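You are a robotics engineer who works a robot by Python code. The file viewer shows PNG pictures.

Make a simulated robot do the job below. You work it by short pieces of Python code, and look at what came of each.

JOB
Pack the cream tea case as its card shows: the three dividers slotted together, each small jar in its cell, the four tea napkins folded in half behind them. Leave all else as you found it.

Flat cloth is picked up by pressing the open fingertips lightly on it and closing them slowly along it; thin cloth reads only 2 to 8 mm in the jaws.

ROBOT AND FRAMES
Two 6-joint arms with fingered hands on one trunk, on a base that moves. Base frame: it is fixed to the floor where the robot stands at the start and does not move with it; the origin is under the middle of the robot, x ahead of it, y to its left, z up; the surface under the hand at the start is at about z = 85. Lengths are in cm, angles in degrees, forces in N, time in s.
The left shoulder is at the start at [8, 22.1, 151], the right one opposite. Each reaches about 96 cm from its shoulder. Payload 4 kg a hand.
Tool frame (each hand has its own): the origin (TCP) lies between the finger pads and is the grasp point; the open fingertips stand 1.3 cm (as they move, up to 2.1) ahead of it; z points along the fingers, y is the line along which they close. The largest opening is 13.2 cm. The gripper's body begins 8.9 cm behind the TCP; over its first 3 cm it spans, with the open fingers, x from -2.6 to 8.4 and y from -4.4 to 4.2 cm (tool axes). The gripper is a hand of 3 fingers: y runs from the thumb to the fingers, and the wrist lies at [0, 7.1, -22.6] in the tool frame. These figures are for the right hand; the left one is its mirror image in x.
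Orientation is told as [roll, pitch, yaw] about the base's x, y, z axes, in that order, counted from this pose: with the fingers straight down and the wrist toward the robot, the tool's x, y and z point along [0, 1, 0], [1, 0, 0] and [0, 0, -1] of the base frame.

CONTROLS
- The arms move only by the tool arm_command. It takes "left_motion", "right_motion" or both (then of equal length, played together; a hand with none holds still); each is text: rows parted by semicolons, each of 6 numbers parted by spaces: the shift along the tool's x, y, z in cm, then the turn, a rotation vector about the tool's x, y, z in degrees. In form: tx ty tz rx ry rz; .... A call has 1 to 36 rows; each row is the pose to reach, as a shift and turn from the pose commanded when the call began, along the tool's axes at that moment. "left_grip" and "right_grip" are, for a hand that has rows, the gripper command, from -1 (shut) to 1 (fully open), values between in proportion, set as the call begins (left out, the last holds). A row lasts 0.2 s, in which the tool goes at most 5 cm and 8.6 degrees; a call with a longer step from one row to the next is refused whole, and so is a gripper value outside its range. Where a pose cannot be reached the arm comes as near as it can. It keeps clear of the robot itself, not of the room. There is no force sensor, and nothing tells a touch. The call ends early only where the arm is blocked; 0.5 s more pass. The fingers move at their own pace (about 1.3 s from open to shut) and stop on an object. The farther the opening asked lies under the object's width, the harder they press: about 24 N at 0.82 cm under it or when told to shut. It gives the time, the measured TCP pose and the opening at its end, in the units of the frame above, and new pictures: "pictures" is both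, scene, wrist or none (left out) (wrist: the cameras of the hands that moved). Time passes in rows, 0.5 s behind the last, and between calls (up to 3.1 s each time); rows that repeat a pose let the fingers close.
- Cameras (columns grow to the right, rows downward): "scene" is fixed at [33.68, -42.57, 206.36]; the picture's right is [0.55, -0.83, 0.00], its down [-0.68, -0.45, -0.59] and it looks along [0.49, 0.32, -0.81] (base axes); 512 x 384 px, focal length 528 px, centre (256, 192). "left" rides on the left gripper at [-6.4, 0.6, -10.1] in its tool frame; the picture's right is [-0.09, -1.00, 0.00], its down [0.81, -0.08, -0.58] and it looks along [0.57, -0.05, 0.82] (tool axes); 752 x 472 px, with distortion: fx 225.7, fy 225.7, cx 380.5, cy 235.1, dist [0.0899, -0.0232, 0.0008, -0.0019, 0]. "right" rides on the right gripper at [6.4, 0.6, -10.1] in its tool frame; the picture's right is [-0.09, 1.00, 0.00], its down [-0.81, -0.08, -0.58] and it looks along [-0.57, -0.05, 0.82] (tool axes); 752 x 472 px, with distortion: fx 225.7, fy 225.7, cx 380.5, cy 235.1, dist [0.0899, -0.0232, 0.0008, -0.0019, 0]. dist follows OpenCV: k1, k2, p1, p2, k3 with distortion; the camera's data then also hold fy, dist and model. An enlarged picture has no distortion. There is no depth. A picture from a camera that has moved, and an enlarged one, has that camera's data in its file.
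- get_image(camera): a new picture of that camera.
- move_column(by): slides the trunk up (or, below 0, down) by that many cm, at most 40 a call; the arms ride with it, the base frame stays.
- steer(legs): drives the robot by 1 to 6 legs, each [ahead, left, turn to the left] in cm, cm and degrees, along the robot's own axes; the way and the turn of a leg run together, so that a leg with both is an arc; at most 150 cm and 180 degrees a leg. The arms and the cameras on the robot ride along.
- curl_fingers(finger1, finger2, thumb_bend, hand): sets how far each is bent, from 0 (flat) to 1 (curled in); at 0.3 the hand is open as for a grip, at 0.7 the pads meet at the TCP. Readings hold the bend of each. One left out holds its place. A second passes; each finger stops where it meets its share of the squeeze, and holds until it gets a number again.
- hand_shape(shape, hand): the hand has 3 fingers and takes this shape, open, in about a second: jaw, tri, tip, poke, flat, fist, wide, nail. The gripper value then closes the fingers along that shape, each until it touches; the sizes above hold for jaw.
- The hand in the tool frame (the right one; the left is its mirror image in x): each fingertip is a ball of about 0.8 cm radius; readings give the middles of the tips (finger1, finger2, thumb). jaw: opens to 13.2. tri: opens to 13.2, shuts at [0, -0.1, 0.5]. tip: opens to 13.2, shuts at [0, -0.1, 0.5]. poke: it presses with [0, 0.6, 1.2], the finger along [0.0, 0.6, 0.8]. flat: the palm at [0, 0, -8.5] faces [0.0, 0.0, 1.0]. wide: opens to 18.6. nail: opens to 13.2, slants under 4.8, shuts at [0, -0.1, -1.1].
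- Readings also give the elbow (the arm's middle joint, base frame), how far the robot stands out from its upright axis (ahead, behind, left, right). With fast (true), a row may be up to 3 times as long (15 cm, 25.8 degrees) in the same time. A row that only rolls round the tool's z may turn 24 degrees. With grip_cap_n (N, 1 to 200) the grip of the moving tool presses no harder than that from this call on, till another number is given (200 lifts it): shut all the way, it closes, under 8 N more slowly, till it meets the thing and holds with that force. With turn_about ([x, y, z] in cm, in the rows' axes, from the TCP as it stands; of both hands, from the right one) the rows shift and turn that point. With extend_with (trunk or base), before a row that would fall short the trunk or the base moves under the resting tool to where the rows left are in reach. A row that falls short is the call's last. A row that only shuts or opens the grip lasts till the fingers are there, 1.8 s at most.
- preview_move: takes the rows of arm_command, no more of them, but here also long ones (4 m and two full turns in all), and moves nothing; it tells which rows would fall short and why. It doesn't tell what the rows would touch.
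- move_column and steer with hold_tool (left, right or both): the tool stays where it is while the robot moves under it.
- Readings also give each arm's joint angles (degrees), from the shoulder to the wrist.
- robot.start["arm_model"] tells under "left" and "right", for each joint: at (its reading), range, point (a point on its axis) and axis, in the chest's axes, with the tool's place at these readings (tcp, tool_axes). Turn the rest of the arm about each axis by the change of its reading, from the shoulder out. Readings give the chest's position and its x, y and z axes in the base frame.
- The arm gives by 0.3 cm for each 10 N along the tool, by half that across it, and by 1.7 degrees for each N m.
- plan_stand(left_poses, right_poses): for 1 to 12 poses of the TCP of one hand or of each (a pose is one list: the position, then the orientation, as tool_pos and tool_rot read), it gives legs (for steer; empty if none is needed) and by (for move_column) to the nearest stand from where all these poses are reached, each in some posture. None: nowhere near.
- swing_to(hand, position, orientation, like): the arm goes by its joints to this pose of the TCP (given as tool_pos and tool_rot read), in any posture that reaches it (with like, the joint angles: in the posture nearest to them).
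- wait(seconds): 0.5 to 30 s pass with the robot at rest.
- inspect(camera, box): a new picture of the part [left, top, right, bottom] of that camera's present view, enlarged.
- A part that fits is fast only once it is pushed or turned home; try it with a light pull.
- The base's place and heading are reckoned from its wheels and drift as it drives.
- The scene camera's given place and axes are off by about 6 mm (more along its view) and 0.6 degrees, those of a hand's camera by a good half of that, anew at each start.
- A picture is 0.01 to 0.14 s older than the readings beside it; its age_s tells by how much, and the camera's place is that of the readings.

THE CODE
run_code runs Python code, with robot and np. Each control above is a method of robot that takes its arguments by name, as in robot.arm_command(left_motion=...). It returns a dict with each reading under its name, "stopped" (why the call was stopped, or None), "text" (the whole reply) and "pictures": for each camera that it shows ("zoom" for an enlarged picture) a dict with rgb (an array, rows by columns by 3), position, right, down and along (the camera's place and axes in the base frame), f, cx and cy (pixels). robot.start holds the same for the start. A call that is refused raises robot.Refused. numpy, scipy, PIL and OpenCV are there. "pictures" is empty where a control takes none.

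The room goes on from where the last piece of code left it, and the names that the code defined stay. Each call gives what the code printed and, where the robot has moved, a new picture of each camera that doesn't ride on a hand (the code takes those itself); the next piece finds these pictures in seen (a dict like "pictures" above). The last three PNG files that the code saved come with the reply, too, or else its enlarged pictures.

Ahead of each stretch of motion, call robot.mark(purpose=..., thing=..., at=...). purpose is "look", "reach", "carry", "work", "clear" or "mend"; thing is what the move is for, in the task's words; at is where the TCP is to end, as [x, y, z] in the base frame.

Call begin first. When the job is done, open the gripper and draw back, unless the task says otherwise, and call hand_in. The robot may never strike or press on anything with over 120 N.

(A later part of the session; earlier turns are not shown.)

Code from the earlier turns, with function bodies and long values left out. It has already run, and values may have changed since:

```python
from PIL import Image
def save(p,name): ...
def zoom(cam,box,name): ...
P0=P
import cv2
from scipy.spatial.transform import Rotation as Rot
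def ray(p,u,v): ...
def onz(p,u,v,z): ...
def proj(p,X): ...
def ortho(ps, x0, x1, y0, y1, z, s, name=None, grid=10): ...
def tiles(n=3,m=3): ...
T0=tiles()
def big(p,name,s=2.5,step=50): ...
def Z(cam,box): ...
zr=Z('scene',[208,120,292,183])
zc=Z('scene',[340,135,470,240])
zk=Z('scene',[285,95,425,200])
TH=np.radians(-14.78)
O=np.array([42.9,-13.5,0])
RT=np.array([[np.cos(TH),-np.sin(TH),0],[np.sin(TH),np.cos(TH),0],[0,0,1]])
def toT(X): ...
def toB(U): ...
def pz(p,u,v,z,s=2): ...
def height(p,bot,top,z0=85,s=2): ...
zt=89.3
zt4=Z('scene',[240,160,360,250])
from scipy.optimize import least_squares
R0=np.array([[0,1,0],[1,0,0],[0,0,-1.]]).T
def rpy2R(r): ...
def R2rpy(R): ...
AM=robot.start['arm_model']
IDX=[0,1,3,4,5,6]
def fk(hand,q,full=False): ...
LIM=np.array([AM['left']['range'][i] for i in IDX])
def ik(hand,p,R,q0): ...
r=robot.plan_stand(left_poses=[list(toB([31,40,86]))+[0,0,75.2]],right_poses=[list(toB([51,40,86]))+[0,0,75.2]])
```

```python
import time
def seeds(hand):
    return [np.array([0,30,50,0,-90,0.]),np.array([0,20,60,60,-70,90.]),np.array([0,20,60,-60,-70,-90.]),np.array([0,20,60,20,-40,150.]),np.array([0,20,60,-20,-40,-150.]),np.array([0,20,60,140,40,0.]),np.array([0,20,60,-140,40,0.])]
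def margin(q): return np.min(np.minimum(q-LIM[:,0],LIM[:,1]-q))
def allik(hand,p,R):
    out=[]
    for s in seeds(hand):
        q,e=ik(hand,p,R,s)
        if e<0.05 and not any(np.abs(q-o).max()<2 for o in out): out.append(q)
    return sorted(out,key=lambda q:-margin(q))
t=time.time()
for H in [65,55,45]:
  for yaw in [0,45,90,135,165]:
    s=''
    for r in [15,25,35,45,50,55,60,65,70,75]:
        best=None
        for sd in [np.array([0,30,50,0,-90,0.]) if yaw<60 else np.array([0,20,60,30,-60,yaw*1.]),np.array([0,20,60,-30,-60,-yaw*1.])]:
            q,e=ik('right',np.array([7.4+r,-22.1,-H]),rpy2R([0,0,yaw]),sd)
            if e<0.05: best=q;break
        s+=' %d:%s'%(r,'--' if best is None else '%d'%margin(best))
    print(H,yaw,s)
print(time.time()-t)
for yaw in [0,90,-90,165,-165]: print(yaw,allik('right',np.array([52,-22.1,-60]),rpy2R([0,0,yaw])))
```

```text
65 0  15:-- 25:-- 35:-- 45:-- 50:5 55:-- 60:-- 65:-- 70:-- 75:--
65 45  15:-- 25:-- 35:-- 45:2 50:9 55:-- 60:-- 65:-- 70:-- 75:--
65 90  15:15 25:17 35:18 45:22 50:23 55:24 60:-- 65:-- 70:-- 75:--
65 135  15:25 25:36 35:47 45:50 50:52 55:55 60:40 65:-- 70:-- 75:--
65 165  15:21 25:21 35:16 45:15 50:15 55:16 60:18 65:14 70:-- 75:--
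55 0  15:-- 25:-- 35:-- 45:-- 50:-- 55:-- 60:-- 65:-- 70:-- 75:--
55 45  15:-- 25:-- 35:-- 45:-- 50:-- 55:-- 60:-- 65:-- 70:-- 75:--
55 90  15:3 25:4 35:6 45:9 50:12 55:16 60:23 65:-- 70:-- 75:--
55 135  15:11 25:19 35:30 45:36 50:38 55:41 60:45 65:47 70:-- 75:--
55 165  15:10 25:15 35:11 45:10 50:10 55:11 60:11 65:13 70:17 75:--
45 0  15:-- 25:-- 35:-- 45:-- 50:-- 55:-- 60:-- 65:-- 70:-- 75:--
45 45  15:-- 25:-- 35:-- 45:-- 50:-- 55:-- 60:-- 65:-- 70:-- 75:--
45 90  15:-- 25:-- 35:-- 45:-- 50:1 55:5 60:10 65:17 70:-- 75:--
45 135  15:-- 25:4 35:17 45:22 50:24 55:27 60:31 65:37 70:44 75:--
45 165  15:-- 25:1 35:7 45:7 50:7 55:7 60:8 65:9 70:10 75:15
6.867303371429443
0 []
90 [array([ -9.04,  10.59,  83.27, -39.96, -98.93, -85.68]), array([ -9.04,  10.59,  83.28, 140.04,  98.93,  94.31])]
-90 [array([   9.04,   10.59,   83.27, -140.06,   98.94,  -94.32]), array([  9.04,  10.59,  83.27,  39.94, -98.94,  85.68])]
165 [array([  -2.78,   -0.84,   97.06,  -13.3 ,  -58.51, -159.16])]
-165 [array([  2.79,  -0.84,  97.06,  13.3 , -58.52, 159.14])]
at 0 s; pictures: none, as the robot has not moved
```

```python
def arc(pose,leg,n=10):
    x,y,h=pose; out=[]
    for i in range(1,n*10+1):
        hh=np.radians(h+leg[2]*(i-.5)/(n*10))
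        x+=(leg[0]*np.cos(hh)-leg[1]*np.sin(hh))/(n*10); y+=(leg[0]*np.sin(hh)+leg[1]*np.cos(hh))/(n*10)
        if i%10==0: out.append((x,y,h+leg[2]*i/(n*10)))
    return out
def solve_leg(pose,goal):
    dh=goal[2]-pose[2]
    A=np.array([np.array(arc((0,0,pose[2]),[1,0,dh])[-1][:2]),np.array(arc((0,0,pose[2]),[0,1,dh])[-1][:2])]).T
    ab=np.linalg.solve(A,np.array(goal[:2])-np.array(pose[:2])); return [float(ab[0]),float(ab[1]),float(dh)]
g=toB([0,-42,0]); leg1=solve_leg((0.13,0.16,-0.1),(g[0],g[1],75.22)); print(leg1)
for x,y,h in arc((0.13,0.16,-0.1),leg1):
    Rz=Rot.from_euler('z',h,degrees=True).as_matrix(); c=np.array([x,y,0])
    pts=[toT(c+Rz@np.array(p))[:2] for p in [[0,0,0],[81,25,0],[73,30,0],[30,30,0],[-30,-30,0],[-30,30,0]]]
    print(round(h),*pts)
for n,q in dict(benchleg=(-44,-66),box=(-5,-124),sideleg=(123,-152),leg=(140,-33)).items(): print(n,toT(list(q)+[0]))
# wall: the card's plane from its corners (level top and bottom edges, upright sides)
S=P0['scene']
for v in [54,55,56,57]:
    o=[]
    for (a,b) in [(237/3,316/3),(735/3,47/3),(742/3,327/3)]:
        oo,d=ray(S,a,b); ot=toT(oo); dt=d@RT; o.append(ot+dt*(v-ot[1])/dt[1])
    print(v,*o)
```

```text
[-8.253426694206793, -67.30382966712187, 75.32]
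7 [-43.49  -4.34] [22.04 49.42] [12.75 51.03] [-27.06  34.77] [-59.93 -43.46] [-82.61  12.09]
15 [-41.29 -10.75] [16.64 51.14] [ 7.21 51.51] [-30.13  30.18] [-52.45 -51.68] [-82.22   0.41]
22 [-38.26 -16.81] [11.05 52.14] [ 1.65 51.27] [-32.56  25.23] [-43.97 -58.86] [-80.31 -11.11]
30 [-34.47 -22.43] [ 5.38 52.39] [-3.82 50.3 ] [-34.33  20.  ] [-34.61 -64.85] [-76.9  -22.29]
38 [-29.97 -27.5 ] [-0.28 51.9 ] [-9.12 48.62] [-35.39  14.58] [-24.55 -69.58] [-72.05 -32.92]
45 [-24.85 -31.93] [-5.82 50.67] [-14.16  46.26] [-35.74   9.07] [-13.96 -72.94] [-65.86 -42.82]
53 [-19.19 -35.66] [-11.15  48.73] [-18.84  43.27] [-35.36   3.57] [ -3.02 -74.88] [-58.41 -51.83]
60 [-13.09 -38.61] [-16.18  46.11] [-23.09  39.68] [-34.26  -1.84] [  8.08 -75.37] [-49.86 -59.78]
68 [ -6.66 -40.74] [-20.82  42.84] [-26.83  35.57] [-32.47  -7.06] [ 19.15 -74.41] [-40.33 -66.54]
75 [ -0. -42.] [-25.  39.] [-30.  31.] [-30. -12.] [ 30. -72.] [-30. -72.]
benchleg [-70.63 -72.93   0.  ]
box [ -18.13 -119.06    0.  ]
sideleg [ 112.78 -113.48    0.  ]
leg [98.86  5.92  0.  ]
54 [ 23.79  54.   127.11] [ 70.07  54.   127.1 ] [70.26 54.   94.97]
55 [ 24.09  55.   126.17] [ 70.92  55.   126.16] [71.11 55.   93.65]
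56 [ 24.39  56.   125.23] [ 71.77  56.   125.22] [71.96 56.   92.33]
57 [ 24.69  57.   124.3 ] [ 72.61  57.   124.28] [72.81 57.   91.01]
at 0 s; pictures: none, as the robot has not moved
```

```python
g=toB([0,-47,0]); leg1=solve_leg((0.13,0.16,-0.1),(g[0],g[1],75.22)); print(leg1)
half=[v/2 for v in leg1]
print('expect',arc((0.13,0.16,-0.1),half)[-1])
robot.mark(purpose='reach',thing='long divider (drive to the front of the table)',at=[float(v) for v in toB([36,33,98])])
r=robot.steer(legs=[half]); print(r['text'])
```

```text
[-12.511712716072962, -70.5902609844796, 75.32]
expect (np.float64(5.442184848242668), np.float64(-34.64041774291959), 37.559999999999995)
clock: 2.9
left_tool_pos: [50.56, 25.56, 97.94]
left_tool_rot: [0.1, -28.5, 36.2]
left_width: 13.18
left_shape: jaw
left_bend: [0.3, 0.3, 0.3]
left_fingertips: [[-1.14, 7.45, 0.5], [1.21, 7.4, 0.53], [0.11, -7.49, 0.41]]
left_joint angles: [0.0, 36.6, 0.0, 56.8, 0.0, -104.7, -0.1]
left_elbow: [18.8, 2.3, 123.2]
right_tool_pos: [68.42, -10.14, 97.21]
right_tool_rot: [0.0, 0.2, 36.4]
right_width: 13.18
right_shape: jaw
right_bend: [0.3, 0.3, 0.3]
right_fingertips: [[1.22, 7.4, 0.52], [-1.17, 7.4, 0.45], [0.01, -7.54, 0.44]]
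right_joint angles: [-4.2, 54.5, 0.0, 20.9, 3.0, -115.3, 4.5]
right_elbow: [49.4, -27.0, 132.3]
trunk travel left (down, up): [-76.3, 7.7]
robot x, y, heading: [4.86, -35.17, 36.2]
stands out: [81.0, 29.0, 29.0, 30.0]
chest position: [5.5, -35.01, 151.0]
chest axes: [[0.8054, 0.5927, -0.0037], [-0.5927, 0.8054, 0.0007], [0.0034, 0.0016, 1.0]]
at 3 s; pictures: scene
```

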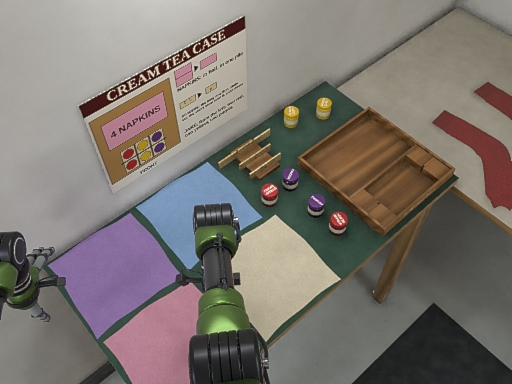

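```python
T1=tiles()
pose=tuple(r['robot x, y, heading'])
g=toB([8,-46,0]); la=solve_leg(pose,(g[0],g[1],75.22)); print(la)
for x,y,h in arc(pose,la):
    Rz=Rot.from_euler('z',h,degrees=True).as_matrix(); c=np.array([x,y,0])
    pts=[toT(c+Rz@np.array(p))[:2] for p in [[0,0,0],[81,25,0],[30,-30,0],[-30,-30,0],[-30,30,0]]]
    print(round(h),*pts)
r=robot.steer(legs=[la,[5,-50,0]]); print(r['text'])
print(toT(r['robot x, y, heading'][:2]+[0]))
```

```text
[-1.3788188528710452, -42.94848082525178, 39.019999999999996]
40 [-27.91 -33.36] [-1.76 47.28] [ 13.89 -26.07] [-20.63 -75.15] [-69.71 -40.64]
44 [-24.39 -35.82] [-3.79 46.41] [ 16.81 -25.71] [-14.28 -77.02] [-65.6  -45.93]
48 [-20.71 -38.04] [-5.76 45.4 ] [ 19.71 -25.15] [ -7.82 -78.46] [-61.13 -50.93]
52 [-16.89 -40.  ] [-7.65 44.26] [ 22.56 -24.39] [ -1.28 -79.45] [-56.34 -55.61]
56 [-12.95 -41.7 ] [-9.46 43.  ] [ 25.35 -23.44] [  5.31 -80.  ] [-51.24 -59.96]
60 [ -8.89 -43.13] [-11.18  41.61] [ 28.07 -22.31] [ 11.93 -80.1 ] [-45.86 -63.95]
64 [ -4.75 -44.28] [-12.8   40.11] [ 30.71 -20.99] [ 18.54 -79.74] [-40.22 -67.57]
67 [ -0.54 -45.14] [-14.31  38.5 ] [ 33.25 -19.49] [ 25.1  -78.94] [-34.34 -70.79]
71 [  3.71 -45.72] [-15.72  36.8 ] [ 35.69 -17.83] [ 31.6  -77.69] [-28.26 -73.6 ]
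75 [  8. -46.] [-17.  35.] [ 38. -16.] [ 38. -76.] [-22. -76.]
clock: 8.4
left_tool_pos: [86.47, 7.97, 98.01]
left_tool_rot: [-0.1, -28.5, 76.0]
left_width: 13.18
left_shape: jaw
left_bend: [0.3, 0.3, 0.3]
left_fingertips: [[-1.14, 7.45, 0.5], [1.21, 7.4, 0.53], [0.11, -7.49, 0.41]]
left_joint angles: [0.0, 36.6, 0.0, 56.5, 0.0, -104.4, -0.1]
left_elbow: [77.1, -30.3, 123.2]
right_tool_pos: [123.0, -8.13, 97.38]
right_tool_rot: [-0.1, 0.2, 76.1]
right_width: 13.18
right_shape: jaw
right_bend: [0.3, 0.3, 0.3]
right_fingertips: [[1.22, 7.4, 0.52], [-1.17, 7.4, 0.45], [0.01, -7.54, 0.44]]
right_joint angles: [-4.3, 54.7, 0.0, 20.3, 3.0, -114.8, 4.5]
right_elbow: [119.4, -33.2, 132.4]
trunk travel left (down, up): [-76.3, 7.7]
robot x, y, heading: [90.42, -68.02, 75.7]
stands out: [81.0, 29.0, 30.0, 30.0]
chest position: [90.39, -67.4, 151.3]
chest axes: [[0.2411, 0.9705, -0.0037], [-0.9705, 0.2411, -0.0015], [-0.0006, 0.004, 1.0]]
[ 59.86 -40.59   0.  ]
at 8 s; pictures: scene, 042_zoom.png, 043_zoom.png, 044_zoom.png
```

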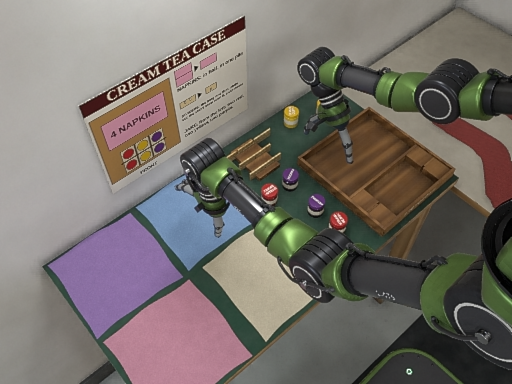

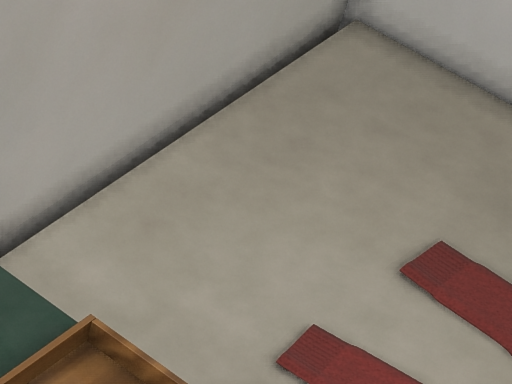

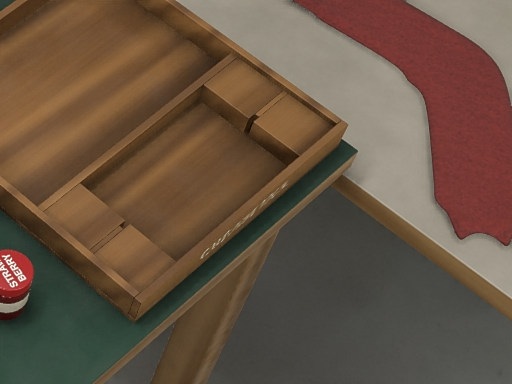

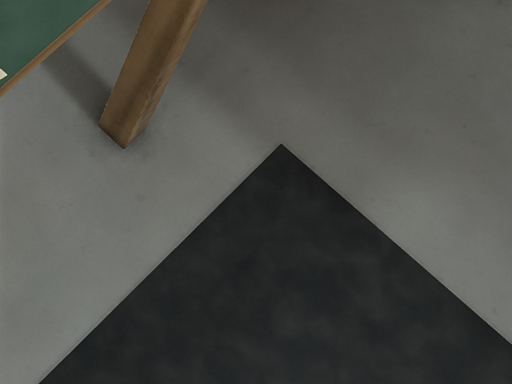

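```python
ST=r
def G(c): return robot.get_image(camera=c)['pictures'][c]
pl=G('left'); pr=G('right'); ps=G('scene')
Image.fromarray(np.vstack([pl['rgb'],pr['rgb']])).save('a.png')
def tips(st,h):
    R=rpy2R(st[h+'_tool_rot']); return np.array(st[h+'_tool_pos'])+np.array(st[h+'_fingertips'])@R.T
def mark_pts(p,pts,s=2,col=(255,0,0),im=None):
    if im is None: im=cv2.resize(np.ascontiguousarray(p['rgb']),None,fx=s,fy=s,interpolation=cv2.INTER_CUBIC)
    for uv in proj(p,np.atleast_2d(pts)):
        c=(int(round((uv[0]+.5)*s-.5)),int(round((uv[1]+.5)*s-.5))); cv2.drawMarker(im,c,col,cv2.MARKER_CROSS,9,1)
    return im
zz=Z('scene',[160,80,380,245])
Image.fromarray(mark_pts(zz,np.vstack([tips(r,'left'),tips(r,'right')]))).save('b.png')
zb=Z('scene',[300,225,512,384]); big(zb,'c.png',2)
```

```text
at 8 s; pictures: a.png, b.png, c.png
```

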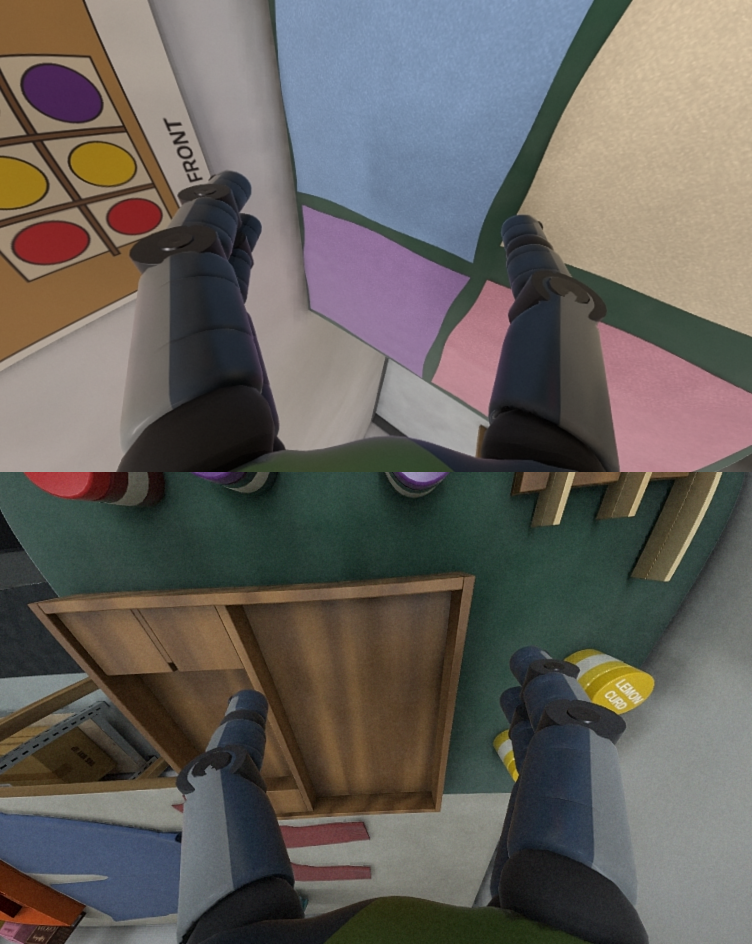

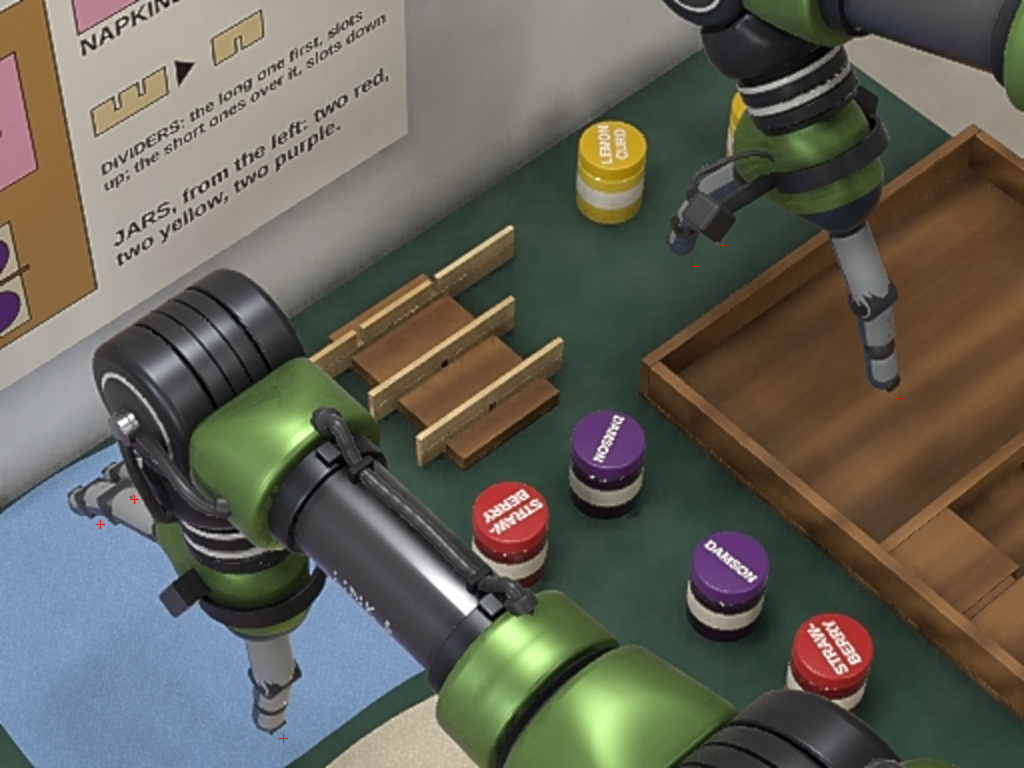

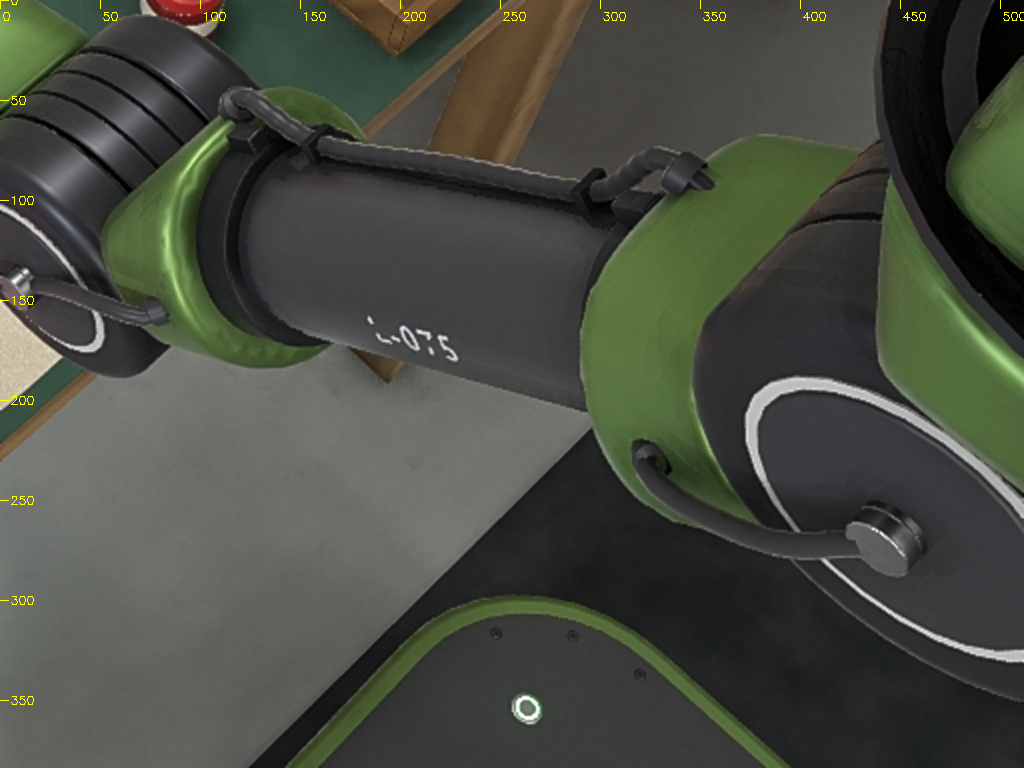

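```python
def tri(obs):
    A=np.zeros((3,3));b=np.zeros(3);rs=[]
    for p,u,v in obs:
        o,d=ray(p,u,v); M=np.eye(3)-np.outer(d,d); A+=M;b+=M@o; rs.append((o,M))
    X=np.linalg.solve(A,b); return X,[round(float(np.linalg.norm(M@(X-o))),2) for o,M in rs]
for a,b in [((96,288),(437/3,467/3)),((137,225),(478/3,443/3)),((57,252),(471/3,409/3)),((38,73),(742/3,327/3))]:
    X,e=tri([(P0['left'],*a),(P0['scene'],*b)]); print(toT(X),e)
for z in [20,25,30]: print(z,pz(zb,290,766,z),pz(zb,420,632,z),pz(zb,650,645,z),pz(zb,788,766,z))
def chestpose(st,U,yaw,tilt=(0,0)):
    # st=(u,v,shoulder z); yaw counted from +v
    p=np.array([U[1]-st[1]-0.6,-(U[0]-st[0]),U[2]-st[2]]); return p,rpy2R([tilt[0],tilt[1],yaw])
def test(st,hand,seq,label):
    p,R=chestpose(st,*seq[0]); sols=allik(hand,p,R); best=None
    for q in sols:
        m=margin(q); ok=True; qs=[q]
        for a,b in zip(seq[:-1],seq[1:]):
            for t in np.linspace(0,1,5)[1:]:
                U=np.array(a[0])*(1-t)+np.array(b[0])*t; y=a[1]*(1-t)+b[1]*t
                q,e=ik(hand,*chestpose(st,U,y),q); m=min(m,margin(q)); ok&=e<0.05
            qs.append(q)
        if ok and (best is None or m>best[0]): best=(m,qs)
    print(label,hand,'FAIL' if best is None else ('%.0f '%best[0])+' '.join(str(np.round(q).astype(int)) for q in (best[1][0],best[1][-1])))
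for st in [(58,-20,146),(56,-16,151),(60,-18,146)]:
    print(st)
    test(st,'left',[([64.6,48.65,87.7],180),([64.6,48.65,95],180),([87.4,8.3,95],180),([87.4,8.3,88.2],180)],'long')
    for v,u in [(44.1,84.3),(39.5,90.5)]:
        test(st,'right',[([64.5,v,87.7],180),([64.5,v,95],180),([u,8.3,95],90),([u,8.3,88.2],90)],'short')
    for uu in [14,41]:
      test(st,'right',[([uu+9.5,27,86],-90),([uu+9.5,27,92],-90)],'nap%d'%uu)
      test(st,'left',[([uu-9.5,27,86],-90),([uu-9.5,27,92],-90)],'nap%d'%uu)
```

```text
[ 33.48  51.51 105.39] [0.89, 0.89]
[ 39.84  54.48 100.78] [0.16, 0.16]
[ 39.8   54.39 105.33] [0.21, 0.21]
[70.35 53.89 94.78] [0.21, 0.21]
20 [ 60.75 -14.53  20.  ] [ 75.17 -14.43  20.  ] [ 87.05 -26.3   20.  ] [ 87.35 -38.21  20.  ]
25 [ 59.08 -14.96  25.  ] [ 73.11 -14.86  25.  ] [ 84.68 -26.41  25.  ] [ 84.97 -38.    25.  ]
30 [ 57.41 -15.39  30.  ] [ 71.06 -15.29  30.  ] [ 82.3  -26.52  30.  ] [ 82.59 -37.79  30.  ]
(58, -20, 146)
long left 24 [ -28   42   36  -25  -45 -139] [ -76   24   68  -39  -82 -102]
short right 6 [ -18   21   71  -14  -55 -158] [  -8  -28  123  -40 -100  -88]
short right 12 [ -19   14   82  -14  -58 -157] [   9  -28  123  -39  -89 -101]
nap14 right FAIL
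nap14 left 34 [  32   12   81  -35  -73 -118] [  32   12   91  -34  -81 -124]
nap41 right 32 [-30  10  84  35 -75 116] [-30  11  93  34 -83 122]
nap41 left 10 [ -4   1  95 140  97  89] [ -4   2 104 138 105  82]
(56, -16, 151)
long left 27 [ -32   40   31  -32  -40 -129] [-80  28  53 -40 -77 -92]
short right 11 [ -17   14   73  -14  -49 -158] [ -3 -34 118 -40 -88 -84]
short right 12 [ -19    7   82  -15  -52 -156] [  18  -32  118  -39  -75 -101]
nap14 right FAIL
nap14 left 39 [  33    6   81  -36  -67 -114] [  33    5   92  -34  -76 -120]
nap41 right 38 [-31   4  83  37 -69 113] [-30   3  94  35 -77 119]
nap41 left 14 [ -8  -4  92 140  94  97] [ -8  -5 103 140 101  90]
(60, -18, 146)
long left 21 [ -27   34   50  -23  -50 -143] [ -77   20   74  -39  -85 -102]
short right 3 [ -21   19   75  -16  -57 -155] [ -15  -30  125  -40 -103  -82]
short right 11 [ -23   12   85  -17  -60 -154] [  4 -31 125 -40 -91 -96]
nap14 right FAIL
nap14 left 35 [  36   11   83  -34  -71 -121] [  36   11   92  -32  -80 -127]
nap41 right 34 [-34   9  85  34 -73 120] [-34  10  94  33 -81 125]
nap41 left 12 [ -1  -2  98 140  96  87] [ -1  -1 108 139 103  80]
at 8 s; pictures: none, as the robot has not moved
```

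```python
zt=88.3
CS=dict(FL=pz(zc,362,693,zt),FR=pz(zc,883,247,zt),BL=pz(zk,94,457,zt),BR=pz(zk,618,85,zt)); print(CS)
obs=dict(FL=onz(pr,28,131,zt),BL=onz(pr,474,103,zt),BR=onz(pr,441,339,zt))
print({k:toT(v) for k,v in obs.items()})
def rigid2(A,B):
    A=np.array(A)[:,:2];B=np.array(B)[:,:2];a=A-A.mean(0);b=B-B.mean(0)
    th=np.arctan2((a[:,0]*b[:,1]-a[:,1]*b[:,0]).sum(),(a*b).sum()); R=Rot.from_euler('z',th).as_matrix()
    t=B.mean(0)-R[:2,:2]@A.mean(0); return th,np.r_[t,0],np.linalg.norm(A@R[:2,:2].T+t-B,axis=1)
# napkin corners seen by the left camera
ortho(T1,38,112,-32,42,85,12,'a.png',grid=5);ortho([pl],38,112,-32,42,85,12,'b.png',grid=5)
th,t,e=rigid2([CS[k] for k in obs],list(obs.values())); print(np.degrees(th),t,e)
```

```text
{'FL': array([72.42,  1.83, 88.3 ]), 'FR': array([103.37,   1.64,  88.3 ]), 'BL': array([72.63, 34.58, 88.3 ]), 'BR': array([103.81,  34.45,  88.3 ])}
{'FL': array([71.72, -0.02, 88.3 ]), 'BL': array([72.07, 32.72, 88.3 ]), 'BR': array([102.66,  32.59,  88.3 ])}
-14.640190816182027 [ 41.65 -15.3    0.  ] [0.06 0.27 0.32]
at 8 s; pictures: a.png, b.png
```

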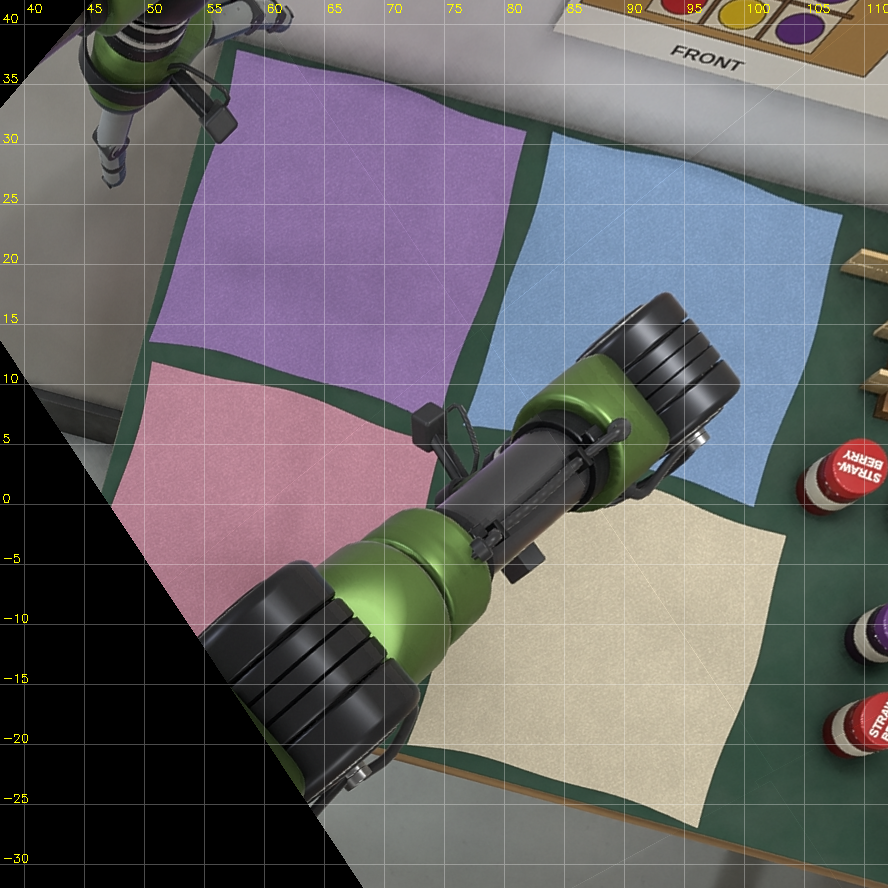

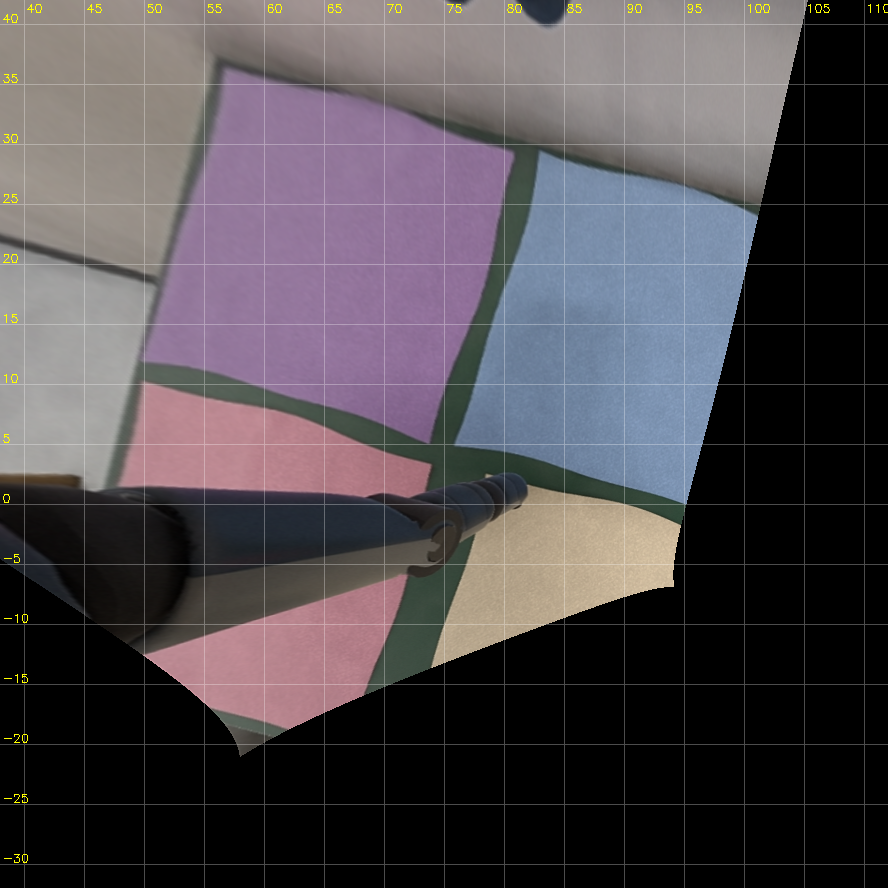

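```python
class Fr:
    def __init__(s,th,o): s.set(th,o)
    def set(s,th,o): s.th=th; s.O=np.array([o[0],o[1],0.]); s.R=Rot.from_euler('z',th,degrees=True).as_matrix()
    def T(s,X): return (np.asarray(X,float)-s.O)@s.R
    def B(s,U): return np.asarray(U,float)@s.R.T+s.O
F=Fr(-14.7,(41.8,-15.25)); FS=Fr(-14.78,(42.9,-13.5))
def inT(p,fr=None):
    fr=fr or F; q=dict(p); q['position']=fr.T(p['position'])
    for k in ('right','down','along'): q[k]=np.array(p[k])@fr.R
    return q
def Rp(P):  # tool axes in the table frame
    return Rot.from_rotvec([P[4],P[5],0],degrees=True).as_matrix()@Rot.from_euler('z',90+P[3],degrees=True).as_matrix()@R0
def full(P): return np.array(list(P)+[0]*(6-len(P)),float)
YAW={'left':0.,'right':0.}
def cur(h,st=None):
    st=st or ST; R=F.R.T@rpy2R(st[h+'_tool_rot']); z=R[:,2]; ax=np.cross([0,0,-1],z); s=np.linalg.norm(ax)
    rv=ax/s*np.arctan2(s,-z[2]) if s>1e-9 else np.zeros(3)
    M=Rot.from_rotvec(-rv).as_matrix()@R@R0.T; y=np.degrees(np.arctan2(M[1,0],M[0,0]))-90
    y=YAW[h]+(y-YAW[h]+180)%360-180
    return np.r_[F.T(st[h+'_tool_pos']),y,np.degrees(rv[:2])]
def dense(W,rad=3.0):
    W=[full(w) for w in W]; sc=np.array([1,1,1,.4,.4,.4]); pts=[W[0]]
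    for i in range(1,len(W)-1):
        a,b,c=W[i-1],W[i],W[i+1]; la=np.linalg.norm((b-a)*sc); lc=np.linalg.norm((c-b)*sc)
        if la<1e-6 or lc<1e-6: continue
        p=b+(a-b)*min(rad/la,.5); q=b+(c-b)*min(rad/lc,.5)
        for t in np.linspace(0,1,9): pts.append((1-t)**2*p+2*t*(1-t)*b+t*t*q)
    pts.append(W[-1]); out=[pts[0]]
    for a,b in zip(pts[:-1],pts[1:]):
        n=max(1,int(np.linalg.norm((b-a)*sc)/0.1)); out+= [a+(b-a)*(k+1)/n for k in range(n)]
    return np.array(out)
def timing(D,v,w,vend,acc=1.6):
    dp=np.linalg.norm(np.diff(D[:,:3],axis=0),axis=1); dr=np.linalg.norm(np.diff(D[:,3:],axis=0),axis=1)
    ds=np.maximum(np.maximum(dp,dr*v/w),1e-9); s=np.r_[0,np.cumsum(ds)]; m=(s[1:]+s[:-1])/2
    sp=np.minimum(v,np.minimum(np.sqrt(0.5**2+2*acc*m),np.sqrt(vend**2+2*acc*0.6*(s[-1]-m))))
    return np.r_[0,np.cumsum(ds/np.minimum(sp,v))]
def sample(D,t,n): 
    x=np.linspace(0,t[-1],n+1)[1:]; return np.stack([np.interp(x,t,D[:,k]) for k in range(6)],1)
def rows_of(P0_,Ps):
    Ra=Rp(P0_); return ';'.join(' '.join('%.3f'%x for x in np.r_[(P[:3]-P0_[:3])@Ra,Rot.from_matrix(Ra.T@Rp(P)).as_rotvec(degrees=True)]) for P in Ps)
def jq(h,st=None): return np.array((st or ST)[h+'_joint angles'])[IDX]
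def check(h,Ps,q=None):
    C=np.array(ST['chest axes']).T; c=np.array(ST['chest position']); q=jq(h) if q is None else q; m=99; worst=0; mj=0
    for P in Ps:
        q2,e=ik(h,(F.B(P[:3])-c)@C,C.T@F.R@Rp(P),q); mj=max(mj,np.abs(q2-q).max()); q=q2; m=min(m,margin(q)); worst=max(worst,e)
    return dict(margin=round(m,1),err=round(worst,2),jump=round(mj),q=np.round(q))
def plan(left=None,right=None,v=4.5,w=8.0,vend=0.5,rad=3.0,start=None):
    pl_={};n=1
    for h,W in (('left',left),('right',right)):
        if W is None: continue
        s=cur(h) if not start or h not in start else full(start[h]); D=dense([s]+list(W),rad); t=timing(D,v,w,vend); pl_[h]=(s,D,t); n=max(n,int(np.ceil(t[-1])))
    return {h:(s,sample(D,t,n)) for h,(s,D,t) in pl_.items()}
def show():
    print('t',ST['clock'],'stopped',ST['stopped'],'| L',cur('left'),ST['left_width'],'| R',cur('right'),ST['right_width'])
CMD={}
def run(pl_,lg=None,rg=None,hold=0,dry=False,force=False,**kw):
    global ST
    ok=True
    for h,(s,Ps) in pl_.items():
        c=check(h,Ps)
        if dry or c['err']>0.3: print(h,len(Ps),c)
        ok&=c['err']<=0.3
    pl_={h:(s,np.vstack([Ps]+[Ps[-1:]]*hold)) for h,(s,Ps) in pl_.items()}
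    n=len(next(iter(pl_.values()))[1])
    if dry:
        print(robot.preview_move(**{h+'_motion':rows_of(s,Ps[:36]) for h,(s,Ps) in pl_.items()})['text']); return
    if not ok and not force: raise RuntimeError('not reachable by my model')
    for i in range(0,n,36):
        a={h+'_motion':rows_of(s if i==0 else Ps[i-1],Ps[i:i+36]) for h,(s,Ps) in pl_.items()}
        if i==0:
            if lg is not None: a['left_grip']=float(lg)
            if rg is not None: a['right_grip']=float(rg)
        ST=robot.arm_command(**a,**kw)
        for h,(s,Ps) in pl_.items(): CMD[h]=Ps[min(i+35,n-1)].copy(); YAW[h]=CMD[h][3]
        if ST['stopped']: print(ST['text']); show(); raise RuntimeError('stopped')
    show(); return ST
def gv(wd): return wd/13.2*2-1
def mk(purpose,thing,U): robot.mark(purpose=purpose,thing=thing,at=[round(float(x),1) for x in F.B(U[:3])])
show(); print('base',F.T(ST['robot x, y, heading'][:2]+[0]),ST['robot x, y, heading'][2]-F.th)
p1=plan(left=[[48,26,103,-80,5,0],[68,22,104,-180]],right=[[88,12,103,55,10,0],[103,-2,106,130]],rad=12)
run(p1,dry=True)
```

```text
t 8.4 stopped None | L [37.32 33.8  98.01  0.67 28.5   0.24] 13.18 | R [76.74 27.49 97.38  0.8  -0.2  -0.1 ] 13.18
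base [ 60.42 -38.71   0.  ] 90.4
left 26 {'margin': np.float64(0.7), 'err': np.float64(0.0), 'jump': 8, 'q': array([ -34.,   28.,   79.,  -22.,  -73., -147.])}
right 26 {'margin': np.float64(0.0), 'err': np.float64(8.27), 'jump': 47, 'q': array([  33.,  -10.,  132.,  -11.,  -83., -165.])}
left hand would fall short: row 26 (row 26: joint 5 at its end (1 is at the shoulder); short by 0.3 cm and 245.0 degrees; another posture of the arm reaches the last pose; with extend_with the robot looks for a place from which the rows are in reach)
right hand would fall short: row 1, 2, 3, 4, 5, 6, 7, 8, 9, 10, 11, 12, 13, 14, 15, 16, 17, 18, 19, 20, 21, 22, 23, 24, 25, 26 (row 1: joint 5 at its end (1 is at the shoulder); short by 0.4 cm and 1.0 degrees; another posture of the arm reaches the last pose; with extend_with the robot looks for a place from which the rows are in reach)
left fingertips at the last pose, as now bent (base frame): [[110.2, -18.3, 103.4], [112.6, -18.9, 103.4], [115.2, -4.2, 103.6]]
right fingertips at the last pose, as now bent (base frame): [[134.8, -47.9, 105.4], [133.8, -45.8, 105.4], [147.8, -40.5, 105.5]]
at 8 s; pictures: scene
```

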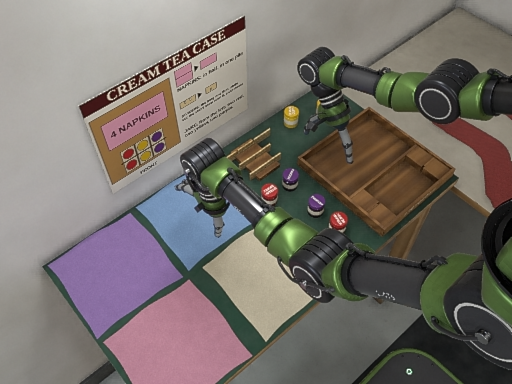

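```python
def fkT(h,q,yaw0):
    C=np.array(ST['chest axes']).T; c=np.array(ST['chest position']); p,R=fk(h,q)
    R=F.R.T@C@R; z=R[:,2]; ax=np.cross([0,0,-1],z); s=np.linalg.norm(ax)
    rv=ax/s*np.arctan2(s,-z[2]) if s>1e-9 else np.zeros(3)
    M=Rot.from_rotvec(-rv).as_matrix()@R@R0.T; y=np.degrees(np.arctan2(M[1,0],M[0,0]))-90
    return np.r_[F.T(c+C@p),yaw0+(y-yaw0+180)%360-180,np.degrees(rv[:2])]
def ikT(h,P,q0=None):
    P=full(P); C=np.array(ST['chest axes']).T; c=np.array(ST['chest position']); a=((F.B(P[:3])-c)@C,C.T@F.R@Rp(P))
    return allik(h,*a) if q0 is None else ik(h,*a,np.array(q0,float))
def jway(h,goal,like,n=8):
    q1,e=ikT(h,goal,like); assert e<0.1,(e,q1); q0=jq(h); y=cur(h)[3]; W=[]
    for t in np.linspace(0,1,n+1)[1:-1]:
        P=fkT(h,q0+(q1-q0)*t,y); y=P[3]; W.append(P)
    return W+[full(goal)]
Wl=jway('left',[68,22,104,-180],[-34,28,79,-22,-73,-147]); print(np.array(Wl))
print(ikT('right',[103,0,104,130]))
Wr=jway('right',[103,0,104,130],[30,0,110,-20,-80,-150]); print(np.array(Wr))
p1=plan(left=Wl,right=Wr,rad=3); run(p1,dry=True)
```

```text
[[  43.93   34.5    99.44  -21.85   31.68  -11.92]
 [  50.3    34.05  100.5   -45.46   29.06  -23.04]
 [  55.92   32.34  101.32  -69.69   21.89  -30.71]
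 [  60.45   29.82  101.86  -93.87   12.44  -33.16]
 [  63.74   27.07  102.17 -117.34    3.54  -30.  ]
 [  65.87   24.62  102.44 -139.63   -2.34  -22.2 ]
 [  67.15   22.87  102.95 -160.51   -3.68  -11.55]
 [  68.     22.    104.   -180.      0.      0.  ]]
[array([  31.38,   -8.63,  126.87,  -12.44,  -80.16, -162.73])]
[[ 78.7   29.2   95.79  13.85   8.6   11.53]
 [ 81.19  29.32  95.19  29.3   14.09  21.32]
 [ 84.09  27.47  95.39  46.9   15.97  28.54]
 [ 87.36  23.87  96.    65.78  14.53  32.03]
 [ 90.96  18.93  96.88  84.62  10.98  30.8 ]
 [ 94.86  13.1   98.21 102.08   6.87  24.61]
 [ 98.95   6.71 100.4  117.3    3.18  14.01]
 [103.     0.   104.   130.     0.     0.  ]]
left 28 {'margin': np.float64(11.7), 'err': np.float64(0.0), 'jump': 6, 'q': array([ -34.,   28.,   79.,  -22.,  -73., -147.])}
right 28 {'margin': np.float64(2.6), 'err': np.float64(0.17), 'jump': 8, 'q': array([  31.,   -9.,  127.,  -12.,  -80., -163.])}
left hand would fall short: row 28 (row 28: joint 5 at its end (1 is at the shoulder); short by 0.3 cm and 242.0 degrees; another posture of the arm reaches the last pose; with extend_with the robot looks for a place from which the rows are in reach)
left fingertips at the last pose, as now bent (base frame): [[110.2, -18.3, 103.4], [112.6, -18.9, 103.4], [115.2, -4.2, 103.6]]
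right fingertips at the last pose, as now bent (base frame): [[135.3, -46.0, 103.4], [134.3, -43.8, 103.5], [148.3, -38.5, 103.5]]
at 8 s; pictures: scene
```

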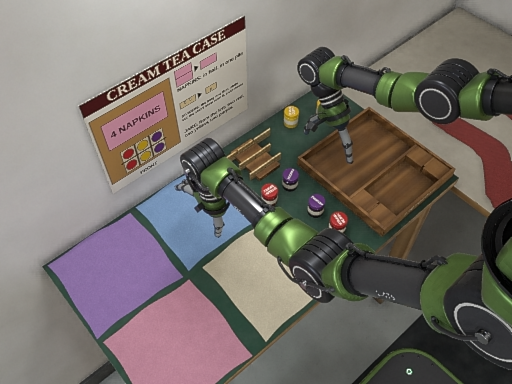

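```python
def rows_of(P0_,Ps):
    Ra=Rp(P0_); out=[]; prev=np.zeros(3)
    for P in Ps:
        rv=Rot.from_matrix(Ra.T@Rp(P)).as_rotvec(degrees=True); n=np.linalg.norm(rv)
        if n>90:
            alt=rv*(1-360/n)
            if np.linalg.norm(alt-prev)<np.linalg.norm(rv-prev): rv=alt
        prev=rv; out.append(' '.join('%.3f'%x for x in np.r_[(P[:3]-P0_[:3])@Ra,rv]))
    return ';'.join(out)
print(ikT('right',[130,-12,109,30]))
Wr=jway('right',[130,-12,109,30],[70,30,70,-40,-90,-100]); print(np.array(Wr))
p1=plan(left=Wl,right=Wr,rad=3); run(p1,dry=True)
```

```text
[array([  61.72,   23.87,   94.49,  -43.41, -110.81, -109.84]), array([ 61.72,  23.87,  94.5 , 136.59, 110.81,  70.15])]
[[ 85.27  29.35  98.03   5.25   5.83   3.18]
 [ 94.24  29.34  98.84  10.04  10.25   4.86]
 [103.13  27.05  99.98  14.93  13.04   5.21]
 [111.46  22.57 101.36  19.6   14.     4.54]
 [118.73  16.07 102.94  23.71  13.08   3.18]
 [124.5    7.85 104.72  26.96  10.3    1.6 ]
 [128.37  -1.68 106.72  29.11   5.84   0.33]
 [130.   -12.   109.    30.     0.     0.  ]]
left 28 {'margin': np.float64(11.7), 'err': np.float64(0.0), 'jump': 6, 'q': array([ -34.,   28.,   79.,  -22.,  -73., -147.])}
right 28 {'margin': np.float64(0.0), 'err': np.float64(0.16), 'jump': 8, 'q': array([  62.,   24.,   94.,  -43., -111., -110.])}
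right hand would fall short: row 3, 4, 5, 6, 7, 8, 9, 10, 11, 12, 13, 14, 15, 16, 17, 18, 19, 20, 21, 22, 23, 24, 25, 26, 27, 28 (row 3: joint 5 at its end (1 is at the shoulder); short by 2.4 cm and 2.0 degrees; another posture of the arm reaches the last pose; with extend_with the robot looks for a place from which the rows are in reach)
left fingertips at the last pose, as now bent (base frame): [[110.2, -18.3, 103.4], [112.6, -18.9, 103.4], [115.2, -4.2, 103.6]]
right fingertips at the last pose, as now bent (base frame): [[161.5, -53.4, 108.4], [163.8, -52.8, 108.4], [166.6, -67.5, 108.5]]
at 8 s; pictures: scene
```

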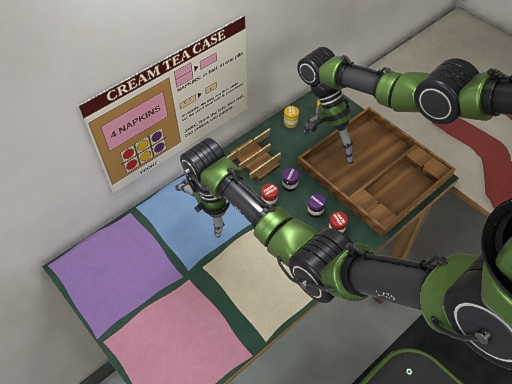

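```python
Wr=jway('right',[132,-10,107,75],[62,24,94,-30,-80,-140]); print(np.array(Wr))
p1=plan(left=Wl,right=Wr,rad=3)
txt=robot.preview_move(**{h+'_motion':rows_of(s,Ps[:36]) for h,(s,Ps) in p1.items()})['text']; print(txt, check('right',p1['right'][1]))
if 'short' not in txt:
    mk('reach','long divider',[68,22,104])
    run(p1,lg=gv(2.6),rg=gv(2.6))
    print(ST['text'])
    pl=G('left'); save(pl,'a.png')
```

```text
[[ 83.98  30.3   97.53   8.15   8.64   7.8 ]
 [ 92.02  31.2   98.15  17.22  15.61  13.28]
 [100.37  29.65  99.2   27.7   20.18  16.49]
 [108.57  25.68 100.38  38.94  21.88  17.36]
 [116.21  19.44 101.6   50.04  20.62  15.8 ]
 [122.93  11.19 102.94  60.13  16.49  11.95]
 [128.34   1.25 104.63  68.55   9.62   6.34]
 [132.   -10.   107.    75.     0.     0.  ]]
every row is in reach
left fingertips at the last pose, as now bent (base frame): [[110.2, -18.3, 103.4], [112.6, -18.9, 103.4], [115.2, -4.2, 103.6]]
right fingertips at the last pose, as now bent (base frame): [[160.0, -56.2, 106.4], [161.2, -54.1, 106.4], [173.5, -62.5, 106.5]] {'margin': np.float64(2.1), 'err': np.float64(0.14), 'jump': 8, 'q': array([  63.,   20.,   98.,  -26.,  -86., -143.])}
t 15.4 stopped None | L [  68.15   21.81  103.98 -179.8     0.3     0.1 ] 2.58 | R [132.2  -10.35 106.83  74.9   -0.1    0.03] 2.58
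clock: 15.4
left_tool_pos: [113.25, -11.45, 103.98]
left_tool_rot: [-0.1, 0.3, -104.5]
left_width: 2.58
left_shape: jaw
left_bend: [0.62, 0.62, 0.62]
left_fingertips: [[-1.22, 2.12, 0.45], [1.21, 2.02, 0.48], [0.05, -2.17, 0.38]]
left_joint angles: [-34.0, 27.1, 0.0, 80.9, -21.8, -73.8, -147.0]
left_elbow: [86.2, -41.2, 119.4]
right_tool_pos: [167.05, -58.81, 106.83]
right_tool_rot: [0.1, 0.0, 150.2]
right_width: 2.58
right_shape: jaw
right_bend: [0.62, 0.62, 0.62]
right_fingertips: [[1.19, 2.1, 0.47], [-1.27, 2.13, 0.53], [0.01, -2.17, 0.33]]
right_joint angles: [63.9, 19.0, 0.0, 98.7, -25.5, -86.0, -143.5]
right_elbow: [129.3, -62.2, 116.8]
left joints allow a turn about the tool's z of: [20.0, -90.0]
right joints allow a turn about the tool's z of: [50.0, -30.0]
trunk travel left (down, up): [-76.3, 7.7]
robot x, y, heading: [90.44, -68.02, 75.7]
stands out: [67.0, 29.0, 32.0, 79.0]
chest position: [90.83, -67.76, 151.3]
chest axes: [[0.2411, 0.9705, -0.0021], [-0.9705, 0.2411, 0.0019], [0.0023, 0.0016, 1.0]]
at 15 s; pictures: scene, a.png
```

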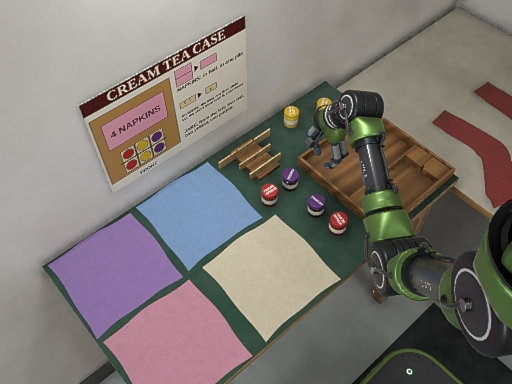

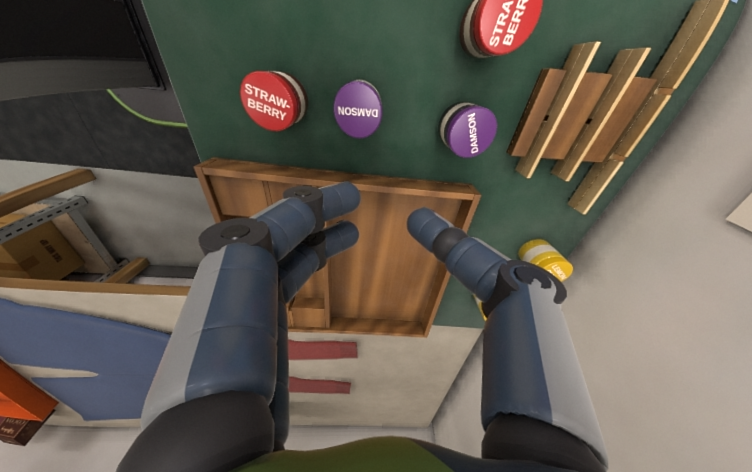

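```python
T2=tiles()
def inTool(p,h,st=None):
    st=st or ST; R=rpy2R(st[h+'_tool_rot']); q=dict(p); q['position']=(np.array(p['position'])-np.array(st[h+'_tool_pos']))@R
    for k in ('right','down','along'): q[k]=np.array(p[k])@R
    return q
def side(p,h,x,name,s=60,st=None):
    q=inTool(p,h,st); M=np.array([[0,1,0],[0,0,-1],[1,0,0.]]) # (y,-z,x)
    q2=dict(q)
    for k in ('position','right','down','along'): q2[k]=M@q[k]
    return ortho([q2],-7,7,-3,9,x,s,name,grid=1)
a=side(pl,'left',0,None); b=side(pl,'left',-1.2,None); Image.fromarray(np.hstack([a,b])).save('a.png')
ortho([inT(t,FS) for t in T2],-2,108,-3,57,85,13,'b.png',grid=5);
PL1=pl; ST1=ST
```

```text
at 15 s; pictures: a.png, b.png
```

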